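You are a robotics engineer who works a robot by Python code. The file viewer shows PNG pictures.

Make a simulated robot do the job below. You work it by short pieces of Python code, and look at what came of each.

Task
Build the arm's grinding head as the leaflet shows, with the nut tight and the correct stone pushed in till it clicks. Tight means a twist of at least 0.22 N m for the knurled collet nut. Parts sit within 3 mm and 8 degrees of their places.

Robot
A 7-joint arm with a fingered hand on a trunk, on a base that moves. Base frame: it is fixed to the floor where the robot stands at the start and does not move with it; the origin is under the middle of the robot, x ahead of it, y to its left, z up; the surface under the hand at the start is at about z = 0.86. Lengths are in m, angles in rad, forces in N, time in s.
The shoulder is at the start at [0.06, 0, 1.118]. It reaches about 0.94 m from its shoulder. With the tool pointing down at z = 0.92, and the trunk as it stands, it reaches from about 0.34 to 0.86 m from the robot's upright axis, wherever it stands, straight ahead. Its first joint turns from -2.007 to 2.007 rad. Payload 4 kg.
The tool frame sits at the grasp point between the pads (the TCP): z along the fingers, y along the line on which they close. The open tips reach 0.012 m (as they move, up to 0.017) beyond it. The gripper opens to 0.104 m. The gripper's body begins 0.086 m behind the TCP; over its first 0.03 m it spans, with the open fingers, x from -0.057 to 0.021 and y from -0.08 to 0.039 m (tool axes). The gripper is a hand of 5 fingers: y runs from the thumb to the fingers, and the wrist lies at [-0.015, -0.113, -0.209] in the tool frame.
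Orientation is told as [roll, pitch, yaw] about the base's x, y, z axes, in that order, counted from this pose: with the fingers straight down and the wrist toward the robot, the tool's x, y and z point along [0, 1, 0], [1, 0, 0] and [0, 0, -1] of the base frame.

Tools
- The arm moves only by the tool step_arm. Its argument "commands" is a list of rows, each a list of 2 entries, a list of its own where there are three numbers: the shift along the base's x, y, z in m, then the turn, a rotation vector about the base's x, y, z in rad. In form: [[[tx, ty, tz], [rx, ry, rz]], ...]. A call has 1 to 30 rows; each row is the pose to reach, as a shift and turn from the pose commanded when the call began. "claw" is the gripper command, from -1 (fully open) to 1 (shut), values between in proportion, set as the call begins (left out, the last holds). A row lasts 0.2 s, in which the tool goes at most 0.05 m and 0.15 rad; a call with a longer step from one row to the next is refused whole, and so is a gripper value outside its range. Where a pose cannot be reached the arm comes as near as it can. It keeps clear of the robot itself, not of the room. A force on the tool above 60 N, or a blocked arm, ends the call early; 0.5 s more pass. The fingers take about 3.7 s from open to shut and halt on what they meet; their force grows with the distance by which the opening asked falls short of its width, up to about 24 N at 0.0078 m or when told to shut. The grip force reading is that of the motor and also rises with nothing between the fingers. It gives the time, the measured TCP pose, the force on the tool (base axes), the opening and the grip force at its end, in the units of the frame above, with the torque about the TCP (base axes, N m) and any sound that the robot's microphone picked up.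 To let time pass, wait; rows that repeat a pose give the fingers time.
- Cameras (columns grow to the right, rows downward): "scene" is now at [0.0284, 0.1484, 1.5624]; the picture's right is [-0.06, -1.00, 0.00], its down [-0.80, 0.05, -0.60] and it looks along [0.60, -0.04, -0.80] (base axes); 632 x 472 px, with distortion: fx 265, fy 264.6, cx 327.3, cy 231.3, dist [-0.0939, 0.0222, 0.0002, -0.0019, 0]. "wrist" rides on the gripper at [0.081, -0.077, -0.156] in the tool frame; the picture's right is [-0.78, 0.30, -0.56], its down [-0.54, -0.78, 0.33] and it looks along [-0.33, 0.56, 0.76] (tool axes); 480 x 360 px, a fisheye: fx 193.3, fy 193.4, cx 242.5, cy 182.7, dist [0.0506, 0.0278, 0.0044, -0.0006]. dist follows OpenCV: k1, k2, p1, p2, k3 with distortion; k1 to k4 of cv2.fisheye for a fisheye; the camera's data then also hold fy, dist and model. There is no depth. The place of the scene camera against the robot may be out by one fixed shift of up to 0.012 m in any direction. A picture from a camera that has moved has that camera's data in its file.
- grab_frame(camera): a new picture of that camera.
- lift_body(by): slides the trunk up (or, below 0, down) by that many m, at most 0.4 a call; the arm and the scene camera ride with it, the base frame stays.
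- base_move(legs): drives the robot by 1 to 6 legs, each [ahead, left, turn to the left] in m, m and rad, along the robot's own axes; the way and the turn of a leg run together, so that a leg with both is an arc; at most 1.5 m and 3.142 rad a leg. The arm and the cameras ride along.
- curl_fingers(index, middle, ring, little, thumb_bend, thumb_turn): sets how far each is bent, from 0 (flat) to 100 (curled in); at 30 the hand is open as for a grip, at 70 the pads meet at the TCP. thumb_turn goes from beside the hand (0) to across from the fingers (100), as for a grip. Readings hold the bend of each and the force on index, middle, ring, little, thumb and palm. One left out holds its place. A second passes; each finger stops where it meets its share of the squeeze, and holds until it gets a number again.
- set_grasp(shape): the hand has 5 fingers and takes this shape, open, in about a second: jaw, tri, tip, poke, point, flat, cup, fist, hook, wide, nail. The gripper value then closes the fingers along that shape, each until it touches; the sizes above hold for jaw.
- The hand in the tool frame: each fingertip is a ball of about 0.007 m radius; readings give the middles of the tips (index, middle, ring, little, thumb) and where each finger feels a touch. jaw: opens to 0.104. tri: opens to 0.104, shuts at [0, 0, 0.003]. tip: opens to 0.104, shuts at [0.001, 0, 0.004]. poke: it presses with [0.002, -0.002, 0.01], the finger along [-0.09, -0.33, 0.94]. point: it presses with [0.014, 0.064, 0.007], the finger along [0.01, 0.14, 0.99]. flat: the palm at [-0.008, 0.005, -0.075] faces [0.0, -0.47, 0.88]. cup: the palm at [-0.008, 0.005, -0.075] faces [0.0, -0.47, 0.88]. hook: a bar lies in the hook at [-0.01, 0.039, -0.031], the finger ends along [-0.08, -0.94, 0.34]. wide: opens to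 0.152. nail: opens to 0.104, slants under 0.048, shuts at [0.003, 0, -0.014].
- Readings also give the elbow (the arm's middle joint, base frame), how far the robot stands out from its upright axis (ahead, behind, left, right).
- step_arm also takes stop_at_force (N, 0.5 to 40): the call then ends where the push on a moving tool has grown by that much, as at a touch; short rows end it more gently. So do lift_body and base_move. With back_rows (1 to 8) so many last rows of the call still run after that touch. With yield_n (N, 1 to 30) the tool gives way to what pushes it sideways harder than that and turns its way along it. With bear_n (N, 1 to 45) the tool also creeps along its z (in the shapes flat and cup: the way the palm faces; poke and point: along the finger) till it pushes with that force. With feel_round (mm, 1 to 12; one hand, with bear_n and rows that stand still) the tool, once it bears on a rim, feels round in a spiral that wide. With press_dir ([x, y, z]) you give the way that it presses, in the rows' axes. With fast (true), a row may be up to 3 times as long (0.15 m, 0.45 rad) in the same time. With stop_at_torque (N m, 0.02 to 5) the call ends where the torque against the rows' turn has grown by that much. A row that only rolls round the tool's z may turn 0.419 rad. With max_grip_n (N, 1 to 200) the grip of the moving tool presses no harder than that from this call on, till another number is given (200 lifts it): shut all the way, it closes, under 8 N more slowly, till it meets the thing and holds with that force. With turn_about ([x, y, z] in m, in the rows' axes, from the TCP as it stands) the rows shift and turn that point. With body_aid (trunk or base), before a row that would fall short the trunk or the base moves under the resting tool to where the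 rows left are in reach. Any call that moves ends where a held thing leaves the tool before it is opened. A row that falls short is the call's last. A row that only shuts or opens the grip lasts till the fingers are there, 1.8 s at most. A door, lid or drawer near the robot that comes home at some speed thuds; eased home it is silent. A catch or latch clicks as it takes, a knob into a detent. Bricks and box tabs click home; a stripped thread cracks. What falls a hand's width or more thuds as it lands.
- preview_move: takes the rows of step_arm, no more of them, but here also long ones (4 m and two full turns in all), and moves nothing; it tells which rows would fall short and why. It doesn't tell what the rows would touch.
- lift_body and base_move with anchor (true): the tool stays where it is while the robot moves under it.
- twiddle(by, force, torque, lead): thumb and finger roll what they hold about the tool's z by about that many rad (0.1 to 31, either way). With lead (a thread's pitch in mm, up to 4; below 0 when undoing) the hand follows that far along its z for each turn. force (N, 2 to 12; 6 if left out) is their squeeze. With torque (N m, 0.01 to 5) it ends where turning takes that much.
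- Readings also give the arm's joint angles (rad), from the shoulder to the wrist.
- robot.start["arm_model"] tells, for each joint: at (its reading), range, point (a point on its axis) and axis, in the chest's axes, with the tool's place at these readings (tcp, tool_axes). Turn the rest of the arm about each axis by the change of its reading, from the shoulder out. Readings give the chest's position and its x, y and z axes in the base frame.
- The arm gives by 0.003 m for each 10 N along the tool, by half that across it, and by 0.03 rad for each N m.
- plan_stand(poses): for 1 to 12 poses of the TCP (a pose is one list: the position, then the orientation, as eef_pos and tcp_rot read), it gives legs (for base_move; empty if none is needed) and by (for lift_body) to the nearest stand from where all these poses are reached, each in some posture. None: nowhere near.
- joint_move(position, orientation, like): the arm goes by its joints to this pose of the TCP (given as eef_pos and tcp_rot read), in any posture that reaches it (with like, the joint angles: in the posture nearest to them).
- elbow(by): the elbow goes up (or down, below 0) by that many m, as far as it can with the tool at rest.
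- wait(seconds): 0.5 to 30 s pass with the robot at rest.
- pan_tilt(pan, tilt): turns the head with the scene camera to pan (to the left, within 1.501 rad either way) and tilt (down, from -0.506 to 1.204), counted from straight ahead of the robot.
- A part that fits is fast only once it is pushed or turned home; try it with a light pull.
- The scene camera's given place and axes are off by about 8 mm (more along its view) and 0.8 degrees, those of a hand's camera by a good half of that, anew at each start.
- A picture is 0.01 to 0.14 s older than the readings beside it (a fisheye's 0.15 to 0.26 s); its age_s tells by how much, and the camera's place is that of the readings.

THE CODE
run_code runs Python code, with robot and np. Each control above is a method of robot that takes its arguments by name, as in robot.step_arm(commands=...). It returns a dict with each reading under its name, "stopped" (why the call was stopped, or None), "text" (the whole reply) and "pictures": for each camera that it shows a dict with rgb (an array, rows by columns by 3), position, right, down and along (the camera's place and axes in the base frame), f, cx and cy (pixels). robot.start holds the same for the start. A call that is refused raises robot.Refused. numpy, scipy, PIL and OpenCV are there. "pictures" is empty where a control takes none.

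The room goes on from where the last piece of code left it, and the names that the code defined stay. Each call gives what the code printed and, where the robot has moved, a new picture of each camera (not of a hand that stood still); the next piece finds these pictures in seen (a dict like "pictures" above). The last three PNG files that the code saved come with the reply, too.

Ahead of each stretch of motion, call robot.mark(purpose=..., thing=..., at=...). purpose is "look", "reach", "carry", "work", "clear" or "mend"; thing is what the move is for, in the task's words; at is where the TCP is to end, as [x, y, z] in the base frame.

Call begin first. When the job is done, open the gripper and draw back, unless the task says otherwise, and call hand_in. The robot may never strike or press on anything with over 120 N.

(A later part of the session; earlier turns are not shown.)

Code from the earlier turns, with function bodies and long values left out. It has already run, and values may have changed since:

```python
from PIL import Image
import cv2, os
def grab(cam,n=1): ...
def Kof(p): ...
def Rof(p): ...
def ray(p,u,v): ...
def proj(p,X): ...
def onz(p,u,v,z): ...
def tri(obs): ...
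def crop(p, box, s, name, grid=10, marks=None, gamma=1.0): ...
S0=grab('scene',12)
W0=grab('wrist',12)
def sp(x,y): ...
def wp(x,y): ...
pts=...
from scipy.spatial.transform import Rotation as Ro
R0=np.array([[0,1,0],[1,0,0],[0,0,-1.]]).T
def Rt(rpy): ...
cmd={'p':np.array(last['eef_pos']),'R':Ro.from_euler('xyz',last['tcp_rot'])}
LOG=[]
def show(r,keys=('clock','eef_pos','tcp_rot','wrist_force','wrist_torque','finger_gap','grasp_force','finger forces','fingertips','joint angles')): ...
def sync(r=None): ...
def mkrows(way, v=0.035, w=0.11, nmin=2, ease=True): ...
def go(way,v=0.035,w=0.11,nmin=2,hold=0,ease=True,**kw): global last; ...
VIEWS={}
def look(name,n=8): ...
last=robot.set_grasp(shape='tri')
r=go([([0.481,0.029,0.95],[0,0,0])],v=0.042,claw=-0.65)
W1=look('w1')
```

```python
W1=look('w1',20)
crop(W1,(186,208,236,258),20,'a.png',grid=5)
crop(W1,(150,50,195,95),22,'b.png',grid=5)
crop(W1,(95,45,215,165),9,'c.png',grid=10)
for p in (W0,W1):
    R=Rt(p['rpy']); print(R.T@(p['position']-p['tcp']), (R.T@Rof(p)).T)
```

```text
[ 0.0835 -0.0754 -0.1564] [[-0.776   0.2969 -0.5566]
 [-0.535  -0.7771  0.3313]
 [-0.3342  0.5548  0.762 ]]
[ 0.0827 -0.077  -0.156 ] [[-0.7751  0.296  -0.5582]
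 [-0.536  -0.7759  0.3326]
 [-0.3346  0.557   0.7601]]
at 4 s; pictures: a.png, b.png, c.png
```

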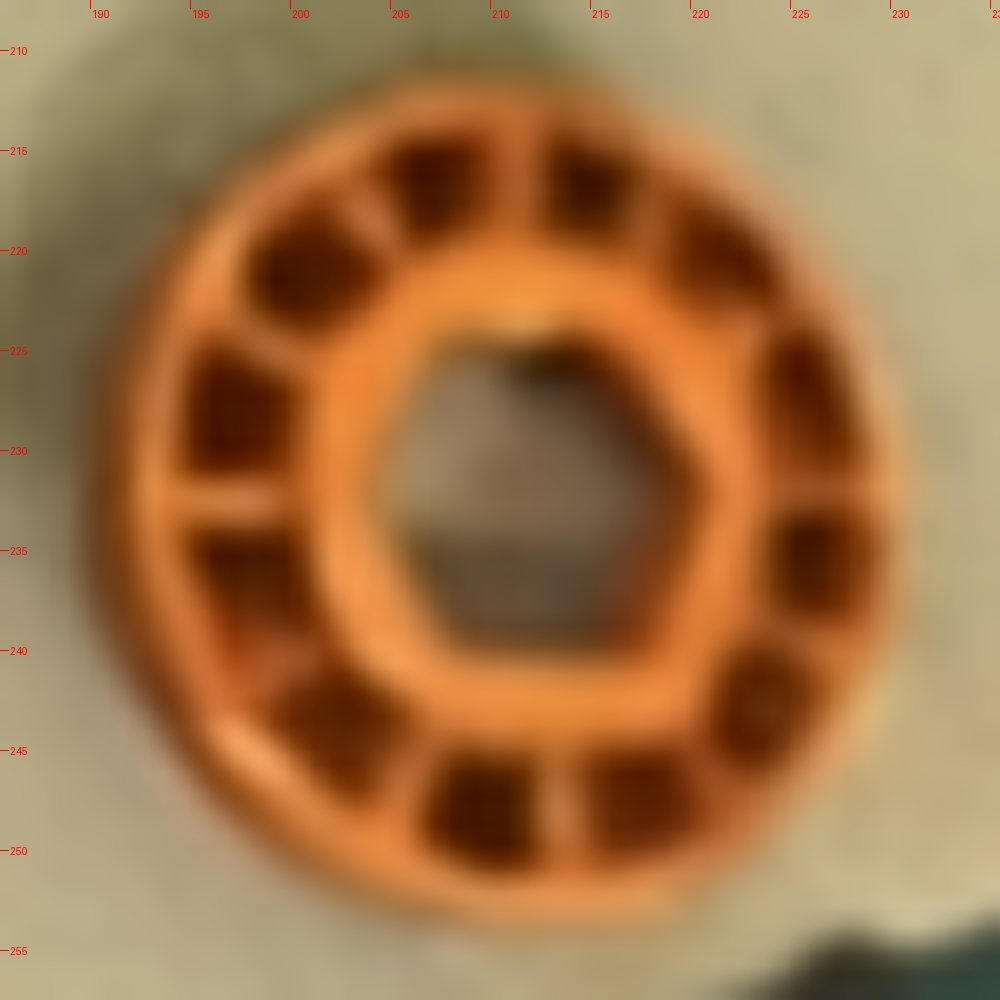

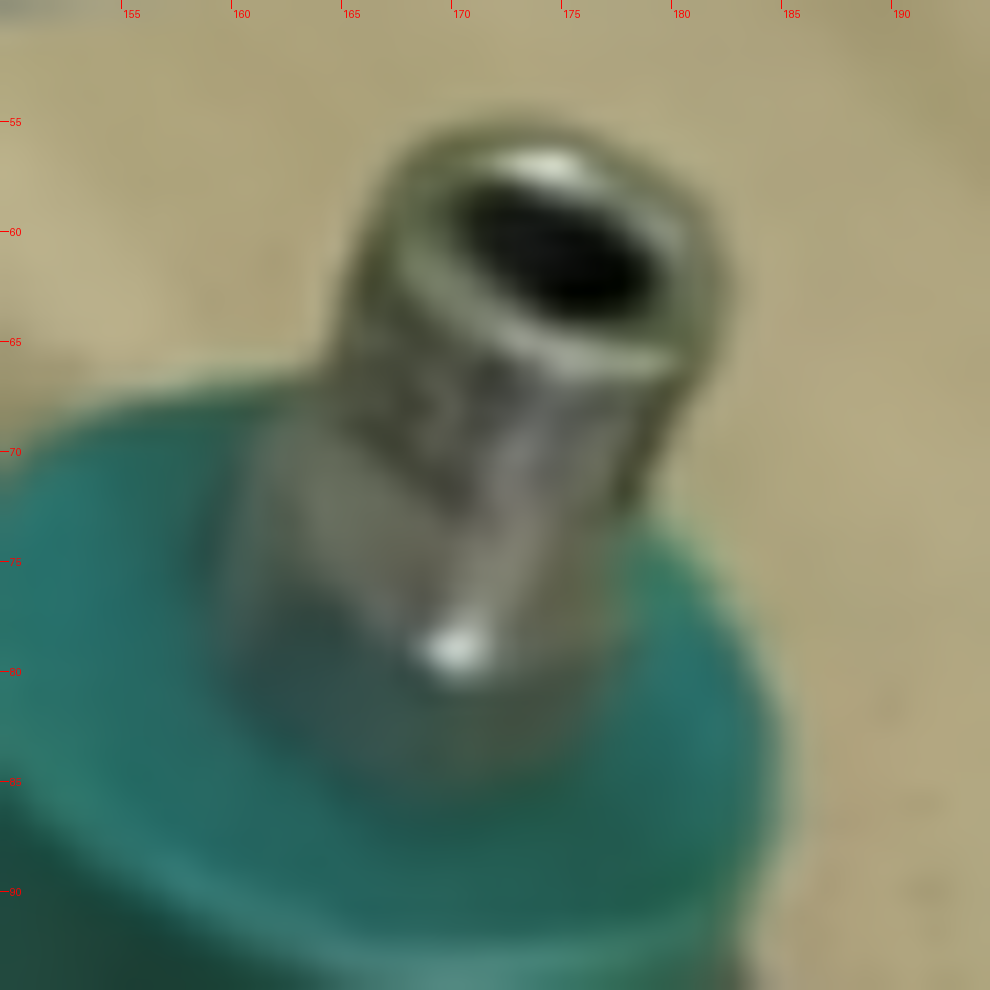

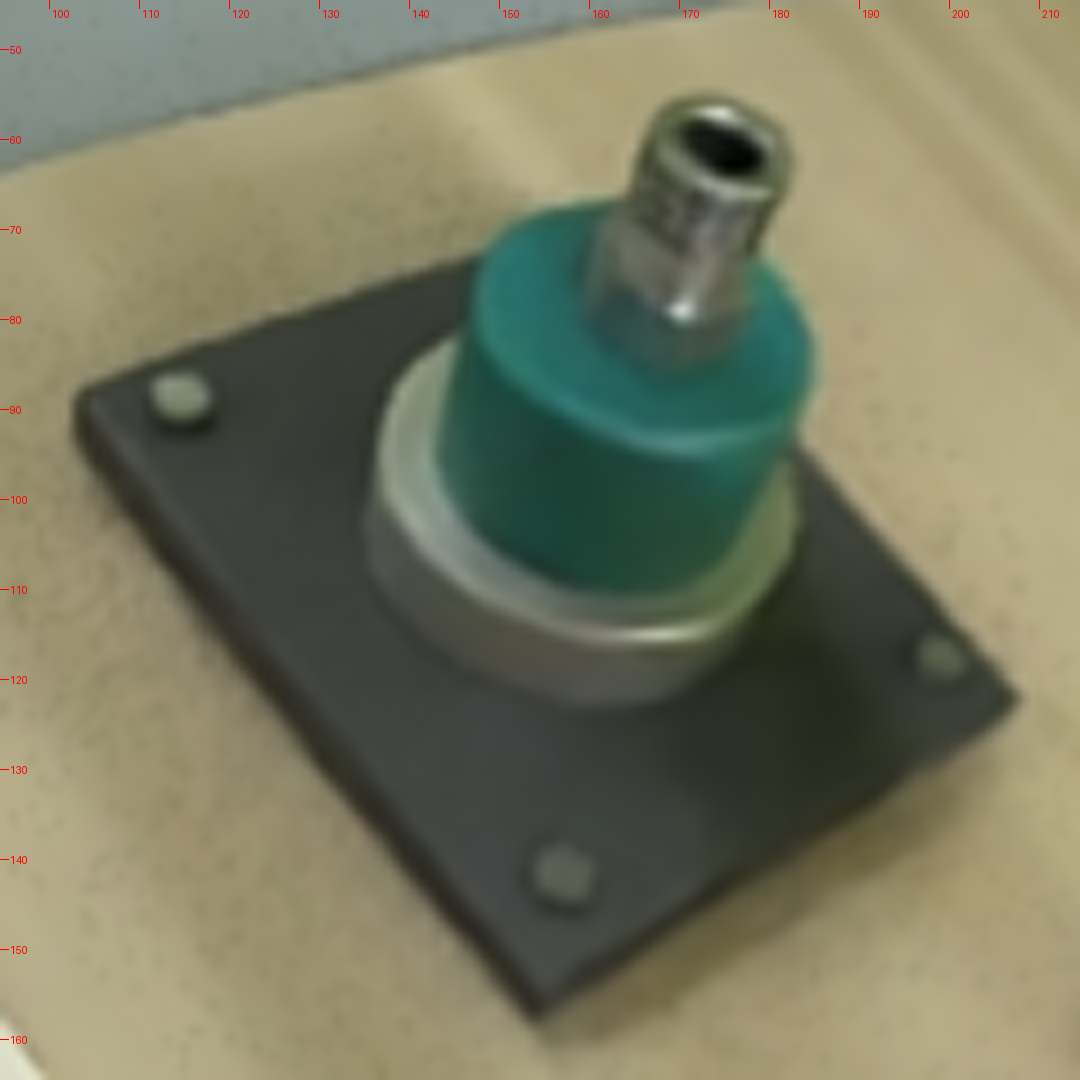

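```python
def c1(x,y): return (95+x/9-.5,45+y/9-.5)
def f1(x,y): return (x/3-.5,y/3-.5)
o1={'spindle top':(150+560/22-.5,50+250/22-.5),'scr FL':c1(181,396),'scr FR':c1(564,872),'scr BR':c1(940,656),'ring':(186+540/20-.5,208+495/20-.5),'collet':f1(736,499),'blue':f1(848,402)}
for k,b in o1.items():
    X,e=tri([(W0,*pts[k][1]),(W1,*b)]); print(k,X,e)
    X,e=tri([(S0,*pts[k][0]),(W0,*pts[k][1]),(W1,*b)]); print('   ',X,e)
def ortho(p,c,z,half,name,px=900,grid=0.005,gamma=1.0,circles=()):
    from PIL import ImageDraw
    # up = +x, left = +y
    t=np.linspace(half,-half,px); XX,YY=np.meshgrid(c[0]+t,c[1]+t,indexing='ij')
    uv=proj(p,np.stack([XX.ravel(),YY.ravel(),np.full(XX.size,z)],1)).reshape(px,px,2).astype(np.float32)
    a=cv2.remap(p['f32'] if 'f32' in p else p['rgb'].astype(np.float32),uv[...,0],uv[...,1],cv2.INTER_CUBIC)
    a=255*(np.clip(a,0,255)/255)**gamma
    im=Image.fromarray(a.astype(np.uint8)); d=ImageDraw.Draw(im); s=px/(2*half)
    for x in np.arange(np.ceil((c[0]-half)/grid)*grid,c[0]+half,grid):
        v=(c[0]+half-x)*s; d.line([0,v,10,v],fill=(255,0,0)); d.text((12,v-5),'%.3f'%x,fill=(255,0,0))
    for y in np.arange(np.ceil((c[1]-half)/grid)*grid,c[1]+half,grid):
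        u=(c[1]+half-y)*s; d.line([u,0,u,10],fill=(255,0,0)); d.text((u-12,12),'%.3f'%y,fill=(255,0,0))
    d.line([px/2-6,px/2,px/2+6,px/2],fill=(0,255,255));d.line([px/2,px/2-6,px/2,px/2+6],fill=(0,255,255))
    for r in circles: d.ellipse([px/2-r*s,px/2-r*s,px/2+r*s,px/2+r*s],outline=(0,255,255))
    if name: im.save(name)
    return a
```

```text
spindle top [0.6052 0.1878 0.9566] [array([-0.15, -0.02]), array([0.21, 0.09])]
    [0.6086 0.1906 0.9537] [array([1.13, 0.37]), array([-0.55, -1.19]), array([-0.84, -0.34])]
scr FL [0.5807 0.2518 0.8749] [array([-0.23,  0.03]), array([0.37, 0.02])]
    [0.5845 0.2558 0.8697] [array([0.94, 0.47]), array([-0.63, -1.08]), array([-0.14, -0.22])]
scr FR [0.5499 0.1513 0.871 ] [array([0.1 , 0.03]), array([-0.2 , -0.05])]
    [0.5499 0.1532 0.8732] [array([1.33, 0.55]), array([-0.47, -0.68]), array([-1.  , -1.68])]
scr BR [0.6294 0.1241 0.8755] [array([0.04, 0.03]), array([-0.09, -0.03])]
    [0.6308 0.1261 0.8739] [array([1.13, 0.04]), array([-0.49, -0.53]), array([-1.1, -0.6])]
ring [0.4807 0.0246 0.8699] [array([0.2, 0.6]), array([-0.38, -1.08])]
    [0.4782 0.0288 0.8792] [array([ 0.89, -0.22]), array([-0.78,  0.55]), array([-0.69, -1.72])]
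collet [0.595  0.0212 0.8844] [array([-0.07, -0.06]), array([0.08, 0.12])]
    [0.5923 0.0238 0.8884] [array([ 0.77, -0.12]), array([-0.77, -0.07]), array([-0.25, -0.59])]
blue [ 0.6886 -0.0105  0.9139] [array([0.28, 0.37]), array([-0.44, -0.53])]
    [ 0.6833 -0.0067  0.9172] [array([ 1.  , -0.78]), array([-0.9 ,  0.69]), array([-1.1, -1. ])]
at 4 s; pictures: none, as the robot has not moved
```

```python
zr=0.876
c=onz(W1,*o1['ring'],zr); print(c)
ortho(W1,c,zr,0.035,'a.png',circles=(0.025,0.0115))
ortho(W0,c,zr,0.035,'b.png',circles=(0.025,0.0115))
def tipsW(p): return p['tcp']+p['tips']@Rt(p['rpy']).T
def sphere_outline(p,X,r):
    d=X-p['position']; d/=np.linalg.norm(d); a=np.cross(d,[0,0,1]); a/=np.linalg.norm(a); b=np.cross(d,a)
    t=np.linspace(0,2*np.pi,40); return proj(p,X+r*(np.outer(np.cos(t),a)+np.outer(np.sin(t),b)))
m=np.vstack([sphere_outline(W1,X,0.007) for X in tipsW(W1)]+[proj(W1,tipsW(W1))])
crop(W1,(195,145,315,285),8,'c.png',marks=m,gamma=0.7)
```

```text
[0.4776 0.0258 0.876 ]
at 4 s; pictures: a.png, b.png, c.png
```

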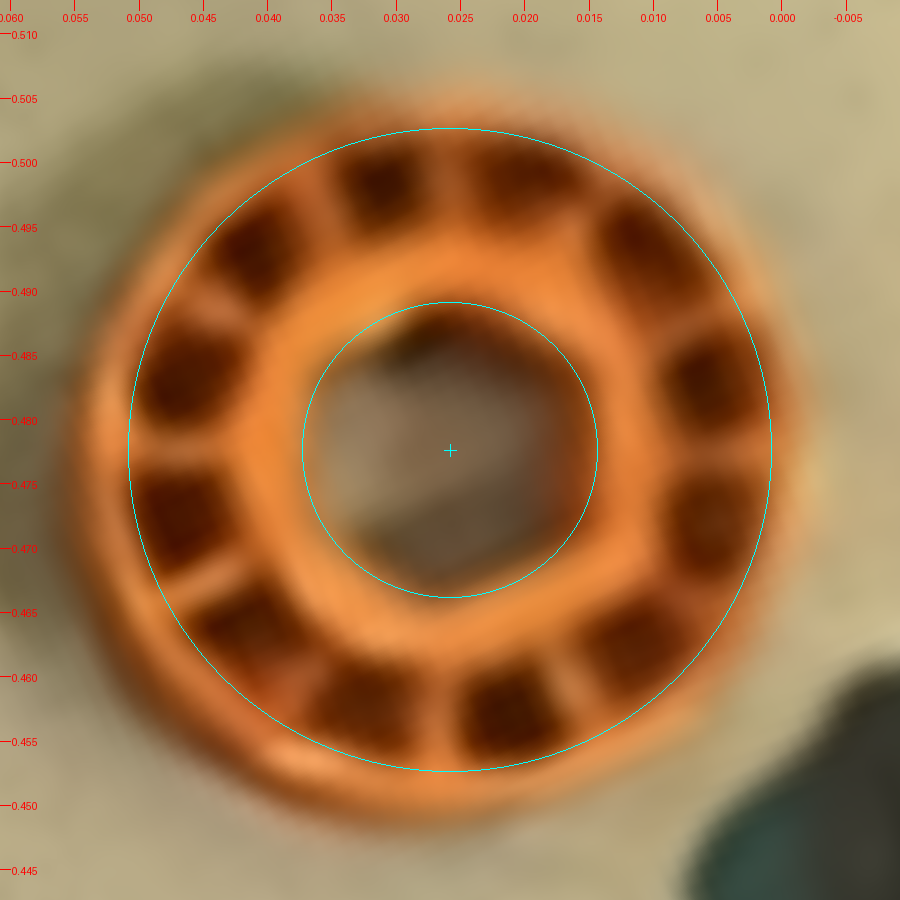

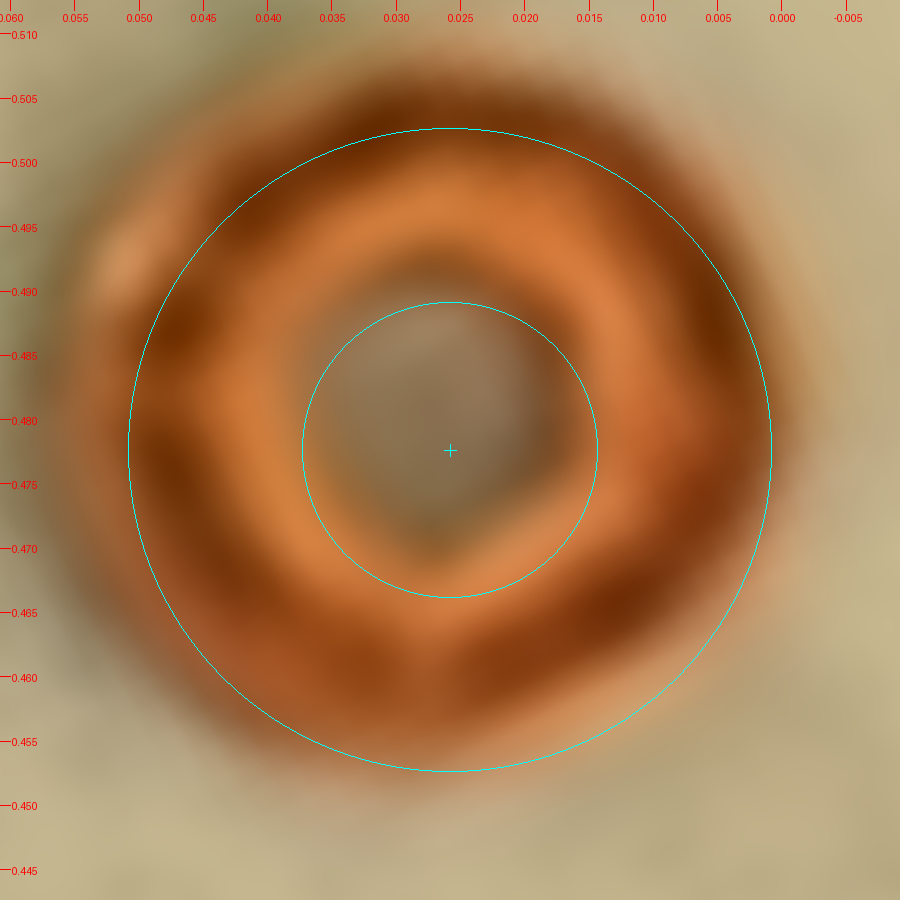

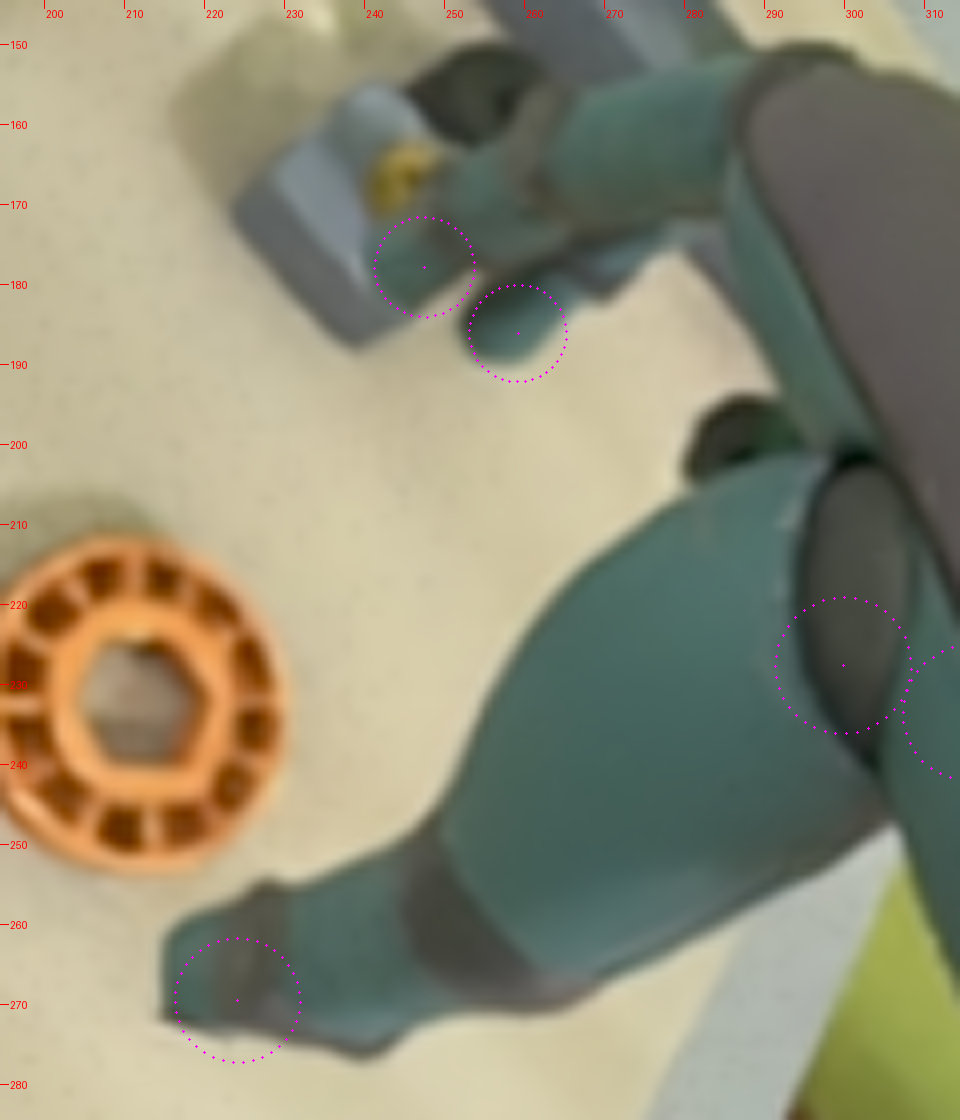

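```python
def tiles(items,name,half=10,s=14,cols=4,gamma=1.0):
    from PIL import ImageDraw
    n=len(items); W=2*half*s; out=Image.new('RGB',(W*min(cols,n),W*((n+cols-1)//cols)))
    for i,(lab,p,u,v) in enumerate(items):
        t=(np.arange(W)+.5)/s-half; U,V=np.meshgrid(u+t,v+t)
        a=cv2.remap(p['f32'],U.astype(np.float32),V.astype(np.float32),cv2.INTER_CUBIC); a=255*(np.clip(a,0,255)/255)**gamma
        im=Image.fromarray(a.astype(np.uint8)); d=ImageDraw.Draw(im)
        d.line([W/2-4,W/2,W/2+4,W/2],fill=(255,0,255));d.line([W/2,W/2-4,W/2,W/2+4],fill=(255,0,255))
        d.text((3,3),'%s %.1f %.1f'%(lab,u,v),fill=(255,0,0)); d.rectangle([0,0,W-1,W-1],outline=(0,0,0))
        out.paste(im,((i%cols)*W,(i//cols)*W))
    out.save(name)
g={'lab1':(36,89),'lab2':(46.5,85.5),'lab3':(99.5,165),'lab4':(90,171.5),'bFL':(28.5,87.5),'bBL':(216,40.5),'bFR':(246.5,333.5),'plFR':(154.3,157.5)}
it=[]
for k,(u,v) in g.items():
    X=onz(W1,u,v,0.862); it+=[(k+' w1',W1,u,v)]
for k,(u,v) in g.items():
    X=onz(W1,u,v,0.862); it+=[(k+' w0',W0,*np.round(proj(W0,X)[0],1))]
tiles(it,'a.png')
it=[]
for k,(u,v) in g.items():
    X=onz(W1,u,v,0.862); it+=[(k+' s0',S0,*np.round(proj(S0,X)[0],1))]
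tiles(it,'b.png')
```

```text
at 4 s; pictures: a.png, b.png
```

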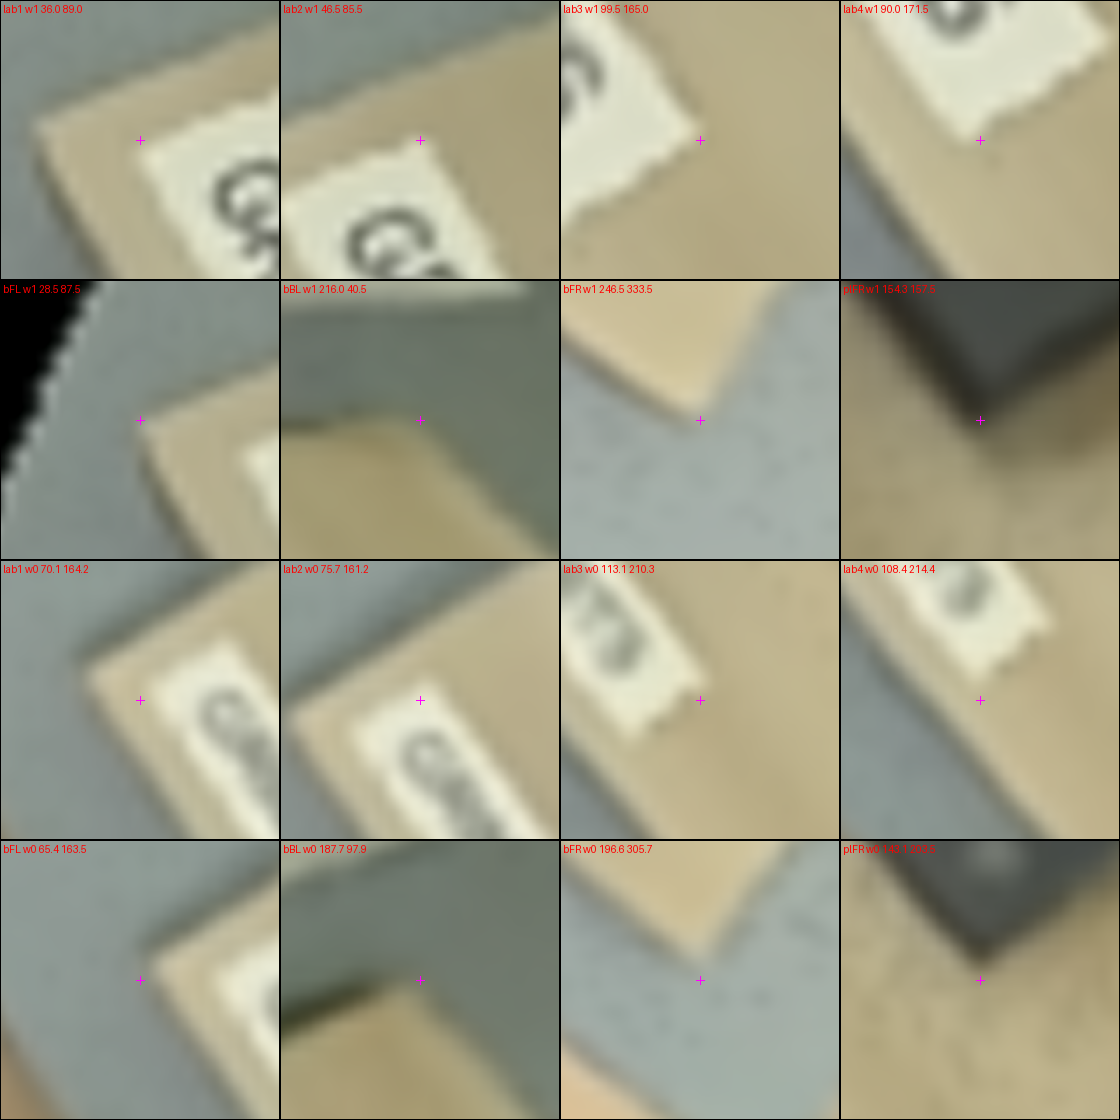

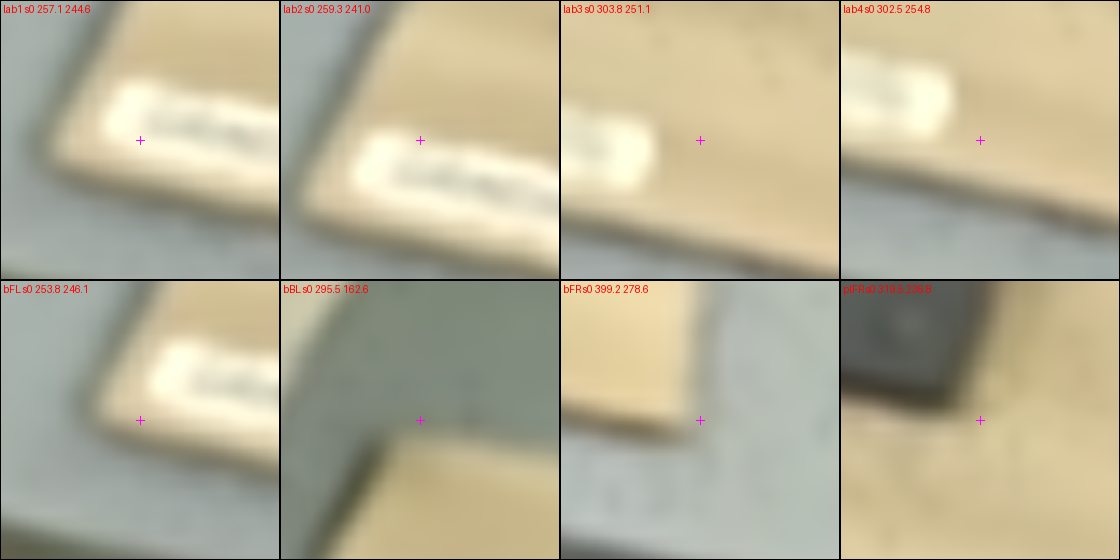

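```python
from scipy.optimize import least_squares
VIEWS['s0']=S0
OBS={'w1':{'lab1':(35.8,89.9),'lab2':(46.8,85.4),'lab3':(99.6,164.0),'lab4':(89.0,171.9),'bFL':(28.4,88),'bBL':(216,40.5),'bFR':(246.5,333.7),'plFR':(154.6,158.8)},
'w0':{'lab1':(70.5,162.8),'lab2':(76.2,159.8),'lab3':(114,209),'lab4':(108.1,213.3),'bFL':(66,162.6),'bBL':(186.6,97.9),'bFR':(196.6,305),'plFR':(143.3,203.1)},
's0':{'lab1':(254,244.4),'lab2':(255.9,240.1),'lab3':(300.9,250),'lab4':(299.8,254.9),'bFL':(250.1,246.1),'bBL':(293.5,163.4),'bFR':(398.3,279.3),'plFR':(317.9,236.5)}}
for k in ('spindle top','scr FL','scr FR','scr BR','scr BL','collet','green'):
    OBS['s0'][k]=pts[k][0]; OBS['w0'][k]=pts[k][1]
    if k in o1: OBS['w1'][k]=o1[k]
OBS['w1']['ring']=tuple(proj(W1,[0.4774,0.0259,0.876])[0]); OBS['w0']['ring']=tuple(proj(W0,[0.4810,0.0266,0.876])[0]); OBS['s0']['ring']=(355.9,246.3)
GROUPS=[['lab1','lab2','lab3','lab4','bFL','bBL','bFR','plFR'],['scr FL','scr FR','scr BR','scr BL']]
TIPOBS=[('w1',0,(246.3,175.6)),('w1',1,(257.8,183.4)),('w1',4,(222,265.8))]
def corr(p,x,d=None):
    q=dict(p); R=Rof(p); e=x[0:6] if p['model']=='fisheye' else x[6:12]
    R2=R@Ro.from_rotvec(e[3:6]).as_matrix(); pos=p['position']+R@e[0:3]
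    if d is not None: pos=pos+d[:3]; R2=Ro.from_rotvec(d[3:]).as_matrix()@R2
    q['position']=pos; q['right'],q['down'],q['along']=R2.T; return q
EXTRA=[]
def BA(verbose=True,tipw=1.2):
    global CAL,PT,CV
    vs=list(OBS); names=sorted({k for v in vs for k in OBS[v] if sum(k in OBS[u] for u in vs)>1})
    X0=[tri([(VIEWS[v],*OBS[v][k]) for v in vs if k in OBS[v]])[0] for k in names]
    nv=len(vs)
    def unpack(x): return {v:corr(VIEWS[v],x,x[12+6*i:18+6*i]) for i,v in enumerate(vs)},dict(zip(names,x[12+6*nv:].reshape(-1,3)))
    def f(x):
        C,X=unpack(x); r=[x[0:3]/0.003,x[3:6]/0.005,x[6:9]/0.008,x[9:12]/0.009]
        for i,v in enumerate(vs):
            r+=[x[12+6*i:15+6*i]/0.0004,x[15+6*i:18+6*i]/0.0008]
            ks=[k for k in OBS[v] if k in X]
            r.append(((proj(C[v],[X[k] for k in ks])-np.array([OBS[v][k] for k in ks]))/0.35).ravel())
        for G in GROUPS:
            z=np.array([X[k][2] for k in G if k in X]); r.append((z-z.mean())/0.0005)
        for v,i,uv in TIPOBS: r.append((proj(C[v],tipsW(VIEWS[v])[i])[0]-uv)/tipw)
        for k,ax,val,sg in EXTRA: r.append([(X[k][ax]-val)/sg])
        return np.concatenate(r)
    s=least_squares(f,np.concatenate([np.zeros(12+6*nv),np.ravel(X0)]),loss='soft_l1',f_scale=1.5,x_scale=0.001)
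    CAL=s.x[:12]; CV,PT=unpack(s.x)
    sd=np.sqrt(np.diag(np.linalg.inv(s.jac.T@s.jac)))
    if verbose:
        print('cal',CAL,'\nsd ',sd[:12],'cost',s.cost)
        for j,k in enumerate(names): print(k,PT[k],sd[12+6*nv+3*j:15+6*nv+3*j],{v:np.round(proj(CV[v],PT[k])[0]-OBS[v][k],1).tolist() for v in vs if k in OBS[v]})
BA()
```

```text
cal [ 0.0026  0.0011 -0.0015 -0.0086 -0.0041 -0.0016  0.0042  0.0078  0.0069
  0.0057  0.0057 -0.0017] 
sd  [0.001  0.0012 0.0022 0.0035 0.003  0.0039 0.0046 0.0042 0.0035 0.005
 0.0054 0.0045] cost 19.565089262810485
bBL [0.9054 0.2205 0.8621] [0.0036 0.0026 0.0024] {'w1': [-0.7, -0.1], 'w0': [0.5, 0.1], 's0': [0.2, -0.1]}
bFL [0.5053 0.3512 0.8619] [0.002  0.0018 0.0024] {'w1': [-0.0, -0.0], 'w0': [-0.3, -0.0], 's0': [0.4, -0.3]}
bFR [ 0.3607 -0.0891  0.8621] [0.0014 0.0018 0.0024] {'w1': [-0.2, 0.0], 'w0': [0.2, -0.0], 's0': [0.1, -0.0]}
collet [0.5895 0.0193 0.8869] [0.0027 0.0018 0.0037] {'w1': [0.2, 0.5], 'w0': [-0.1, -0.5], 's0': [-0.4, -0.2]}
green [ 0.6512 -0.1206  0.9023] [0.0039 0.0031 0.0054] {'w0': [0.1, -0.0], 's0': [-0.1, 0.1]}
lab1 [0.5101 0.3407 0.8619] [0.002  0.0018 0.0024] {'w1': [0.1, -0.3], 'w0': [-0.1, 0.6], 's0': [-0.0, 0.0]}
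lab2 [0.5253 0.3355 0.862 ] [0.002  0.0017 0.0024] {'w1': [-0.0, -0.2], 'w0': [0.0, 0.0], 's0': [0.2, 0.3]}
lab3 [0.4782 0.1919 0.8622] [0.0015 0.0013 0.0024] {'w1': [0.2, 0.1], 'w0': [-0.5, -0.4], 's0': [0.2, 0.5]}
lab4 [0.4623 0.1964 0.8621] [0.0015 0.0013 0.0024] {'w1': [0.0, -0.0], 'w0': [0.1, 0.1], 's0': [-0.2, 0.1]}
plFR [0.5275 0.1382 0.8621] [0.0015 0.0013 0.0024] {'w1': [-0.0, -0.1], 'w0': [0.3, 0.1], 's0': [-0.2, 0.3]}
ring [0.4754 0.0225 0.874 ] [0.0016 0.0016 0.0036] {'w1': [-0.0, -0.1], 'w0': [0.1, 0.3], 's0': [-0.1, 0.1]}
scr BL [0.6554 0.2207 0.8798] [0.0023 0.0018 0.0026] {'w0': [-0.0, 0.3], 's0': [-0.2, -0.4]}
scr BR [0.6221 0.1212 0.8799] [0.0021 0.0014 0.0026] {'w1': [-0.0, 0.1], 'w0': [-0.0, -0.1], 's0': [-0.1, -0.2]}
scr FL [0.5742 0.2472 0.8799] [0.002  0.0016 0.0026] {'w1': [-0.0, 0.1], 'w0': [-0.0, 0.0], 's0': [-0.1, -0.1]}
scr FR [0.5421 0.1477 0.8799] [0.0017 0.0013 0.0026] {'w1': [-0.1, -0.1], 'w0': [0.2, 0.0], 's0': [0.2, 0.2]}
spindle top [0.5992 0.1842 0.9598] [0.002  0.0014 0.0024] {'w1': [0.0, 0.0], 'w0': [-0.1, 0.0], 's0': [0.0, -0.2]}
at 4 s; pictures: none, as the robot has not moved
```

```python
def circ(c,r,z,n=60): 
    t=np.linspace(0,2*np.pi,n,endpoint=False); return np.stack([c[0]+r*np.cos(t),c[1]+r*np.sin(t),np.full(n,z)],1)
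def hexv(c,af,z,a0): 
    t=np.radians(a0+60*np.arange(7)); r=af/np.sqrt(3); return np.stack([c[0]+r*np.cos(t),c[1]+r*np.sin(t),np.full(7,z)],1)
def side(p,X,half,px=700,lines=(),gamma=0.8,gain=1.0,name=None):
    # virtual pinhole view aimed at X, with z up
    from PIL import ImageDraw
    X=np.array(X,float); d=X-p['position']; D=np.linalg.norm(d); d/=D; a=np.cross(d,[0,0,1]); a/=np.linalg.norm(a); b=np.cross(d,a)
    t=(np.arange(px)+.5)/px*2*half-half; U,V=np.meshgrid(t,t)
    uv=proj(p,X+U.reshape(-1,1)*a+V.reshape(-1,1)*b).reshape(px,px,2).astype(np.float32)
    im=cv2.remap(p['f32'],uv[...,0],uv[...,1],cv2.INTER_CUBIC); im=Image.fromarray((255*(np.clip(im*gain,0,255)/255)**gamma).astype(np.uint8)); dr=ImageDraw.Draw(im)
    for L in lines:
        q=np.array(L)-p['position']; s=D/(q@d); xy=np.stack([q@a*s,q@b*s],1); xy=(xy+half)/(2*half)*px
        dr.line([tuple(w) for w in xy],fill=(255,0,255))
    for k in range(-int(half*1000),int(half*1000)+1):
        x=(k/1000+half)/(2*half)*px; l=10 if k%5==0 else 4
        dr.line([x,0,x,l],fill=(255,0,0)); dr.line([0,x,l,x],fill=(255,0,0))
        if k%10==0: dr.text((x,10),str(k),fill=(255,0,0)); dr.text((12,x-5),str(k),fill=(255,0,0))
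    if name: im.save(name)
    return im
def hcat(ims,name):
    o=Image.new('RGB',(sum(i.width for i in ims),max(i.height for i in ims))); x=0
    for i in ims: o.paste(i,(x,0)); x+=i.width
    o.save(name)
sp0=PT['spindle top']; c=sp0
def spmodel(c,a0,af=0.019,zb=0.926,zh=0.941):
    L=[circ(c,0.008,c[2]),circ(c,0.025,zb),hexv(c,af,zb,a0),hexv(c,af,zh,a0)]
    L+=[np.stack([hexv(c,af,zb,a0)[i],hexv(c,af,zh,a0)[i]]) for i in range(6)]
    return L
hcat([side(CV['w1'],[c[0],c[1],0.935],0.032),side(CV['w1'],[c[0],c[1],0.935],0.032,lines=spmodel(c,-18))],'a.png')
hcat([side(CV['w0'],[c[0],c[1],0.935],0.032),side(CV['w0'],[c[0],c[1],0.935],0.032,lines=spmodel(c,-18))],'b.png')
```

```text
at 4 s; pictures: a.png, b.png
```

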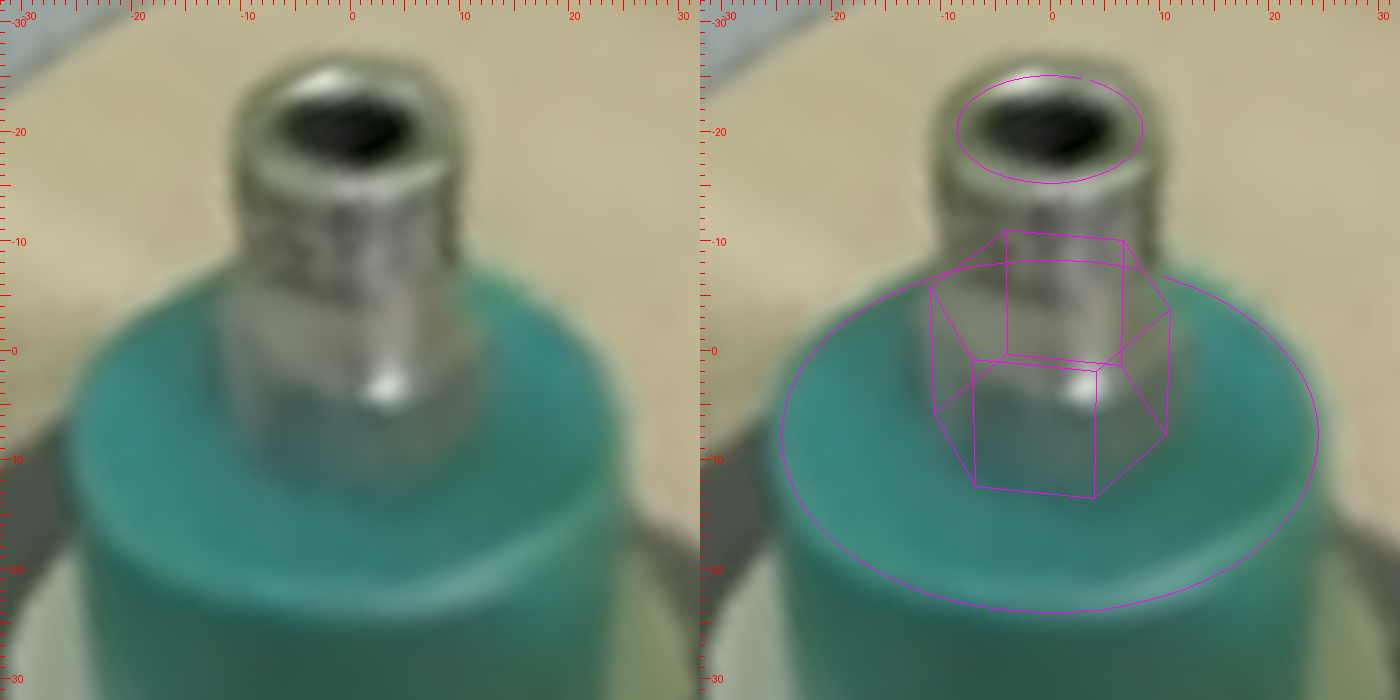

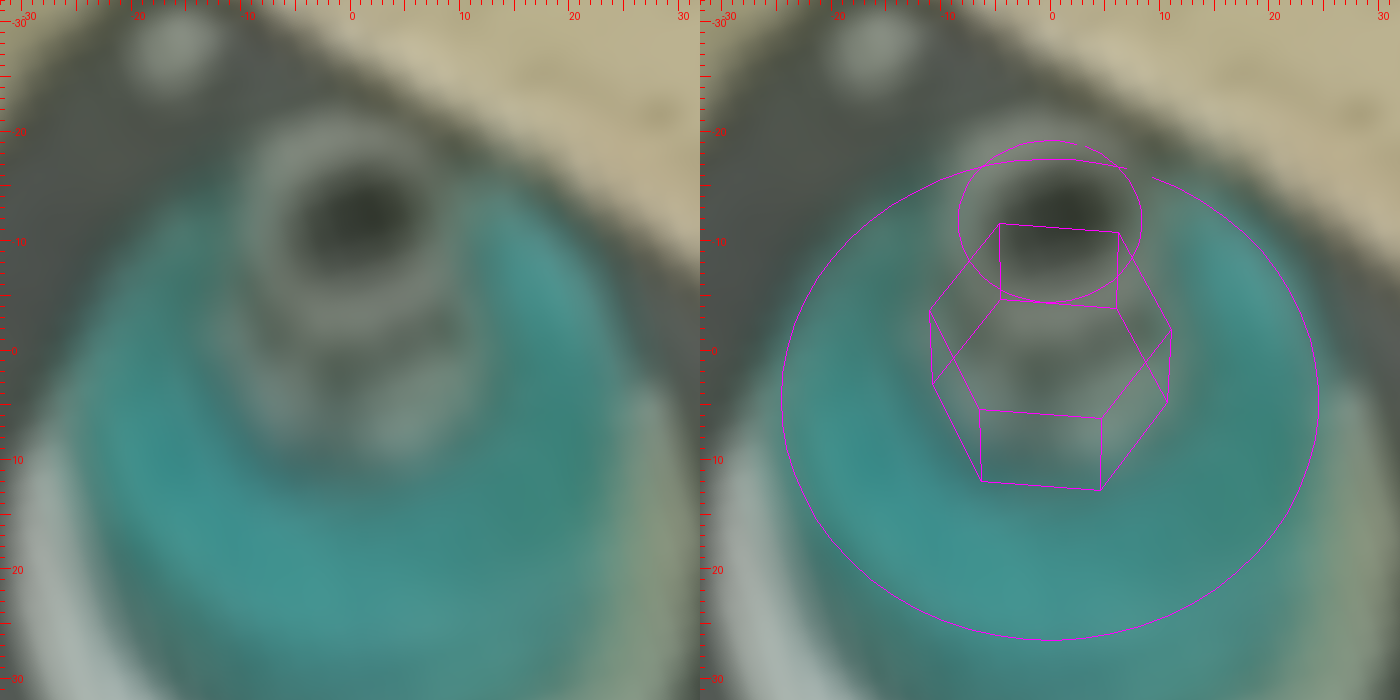

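```python
def prev(way):
    rows=[[ (np.array(p)-cmd['p']).tolist(), (Ro.from_euler('xyz',r)*cmd['R'].inv()).as_rotvec().tolist()] for p,r in way]
    print(robot.preview_move(commands=rows)['text'])
prev([([0.4754,0.0225,0.875],[0,0,0]),([0.4754,0.0225,0.95],[0,0,0]),([0.599,0.184,1.0],[0,0,-0.29]),([0.599,0.184,0.94],[0,0,-0.29])])
prev([([0.4754,0.0225,0.875],[0,0,-0.2]),([0.4754,0.0225,0.95],[0,0,-0.2]),([0.599,0.184,1.0],[0,0,0.55]),([0.599,0.184,0.94],[0,0,0.55])])
c=PT['ring']
a=ortho(CV['w1'],c,c[2],0.035,'a.png',circles=(0.0275,0.0107))
# angular harmonics
def harm(p,c,z,r0,r1,n,ch=0):
    t=np.linspace(0,2*np.pi,360,endpoint=False); acc=0
    for r in np.linspace(r0,r1,7):
        uv=proj(p,np.stack([c[0]+r*np.cos(t),c[1]+r*np.sin(t),np.full(360,z)],1)).astype(np.float32)
        v=cv2.remap(p['f32'][...,ch],uv[None,:,0],uv[None,:,1],cv2.INTER_CUBIC)[0]; acc+=np.sum(v*np.exp(1j*n*t))
    return np.degrees(np.angle(acc))/n, abs(acc)/7/180
print('ribs',harm(CV['w1'],c,c[2],0.019,0.024,12),'hex flats',harm(CV['w1'],c,c[2],0.0103,0.0125,6))
```

```text
every row is in reach
fingertips at the last pose, as now bent (base frame): [[0.649, 0.177, 0.936], [0.644, 0.16, 0.936], [0.585, 0.161, 0.995], [0.581, 0.151, 1.002], [0.55, 0.198, 0.937]]
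every row is in reach
fingertips at the last pose, as now bent (base frame): [[0.637, 0.216, 0.936], [0.646, 0.202, 0.936], [0.606, 0.158, 0.995], [0.611, 0.148, 1.002], [0.555, 0.157, 0.937]]
ribs (np.float64(-1.3439520687615438), np.float64(39.93194378945706)) hex flats (np.float64(27.404890891428977), np.float64(13.88996743559126))
at 4 s; pictures: scene, wrist, a.png
```

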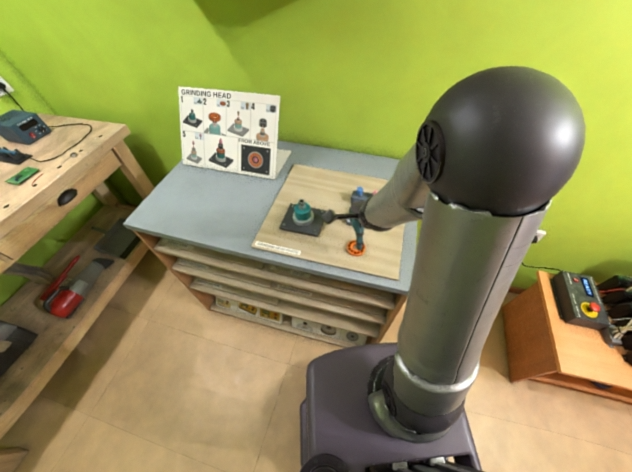

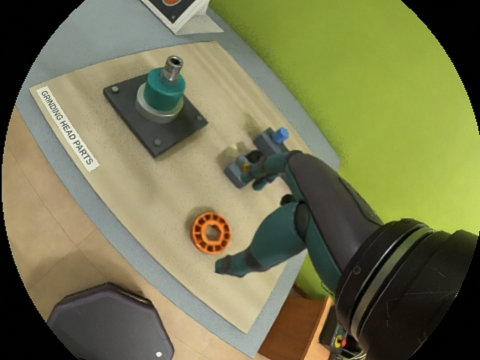

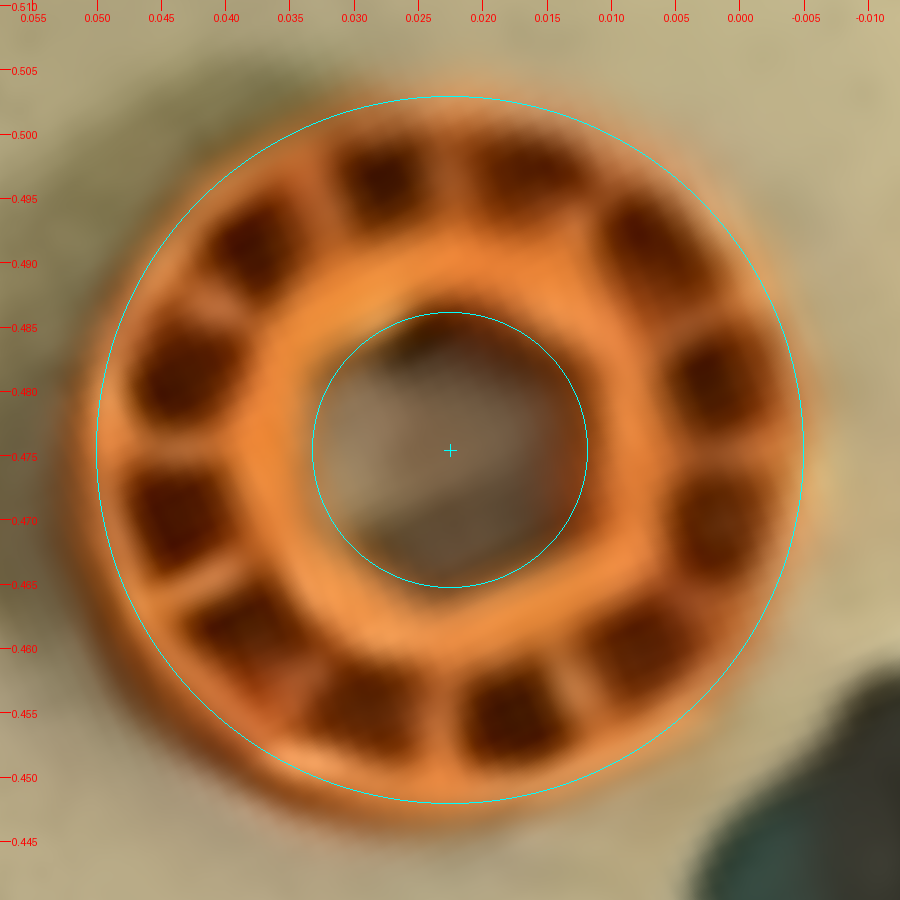

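```python
robot.mark(purpose='reach',thing='orange fan ring',at=[0.4758,0.0222,0.874])
cmd['p']=cmd['p']+np.array([-0.001,0.0004,0.0003])
r=go([([0.4758,0.0222,0.888],[0,0,-0.2])],v=0.02,w=0.07,claw=-0.36); show(r)
W2=look('w2',12); C2=corr(W2,CAL)
m=np.vstack([sphere_outline(C2,X,0.007) for X in tipsW(W2)[[0,1,4]]]+[proj(C2,circ(PT['ring'],0.0275,0.874)),proj(C2,list(PT.values()))])
crop(W2,(180,150,300,280),8,'a.png',marks=m,gamma=0.8)
crop(W2,(0,0,400,360),3,'b.png',marks=m,grid=20)
ortho(C2,PT['ring'],0.874,0.035,'c.png',circles=(0.0275,0.0107))
R=Rt(W2['rpy']); print(R.T@(W2['position']-W2['tcp']))
```

```text
stopped: None
  clock 5.2
  eef_pos [0.4765, 0.0218, 0.8882]
  tcp_rot [0.001, -0.001, -0.2]
  wrist_force [-0.4, -0.5, 0.0]
  wrist_torque [-0.01, 0.01, -0.02]
  finger_gap 0.0713
  grasp_force 0.1
  finger forces [0.0, 0.1, 0.0, 0.0, 0.0, 0.1]
  fingertips [[0.0082, 0.0428, 0.0046], [-0.0095, 0.0411, 0.0043], [-0.0253, -0.0069, -0.0564], [-0.0354, -0.0084, -0.0614], [0.0001, -0.043, 0.0037]]
  joint angles [-0.468, 0.557, -0.417, 2.248, 0.023, -0.237, 0.353]
[ 0.0825 -0.077  -0.155 ]
at 5 s; pictures: scene, wrist, a.png, b.png, c.png
```

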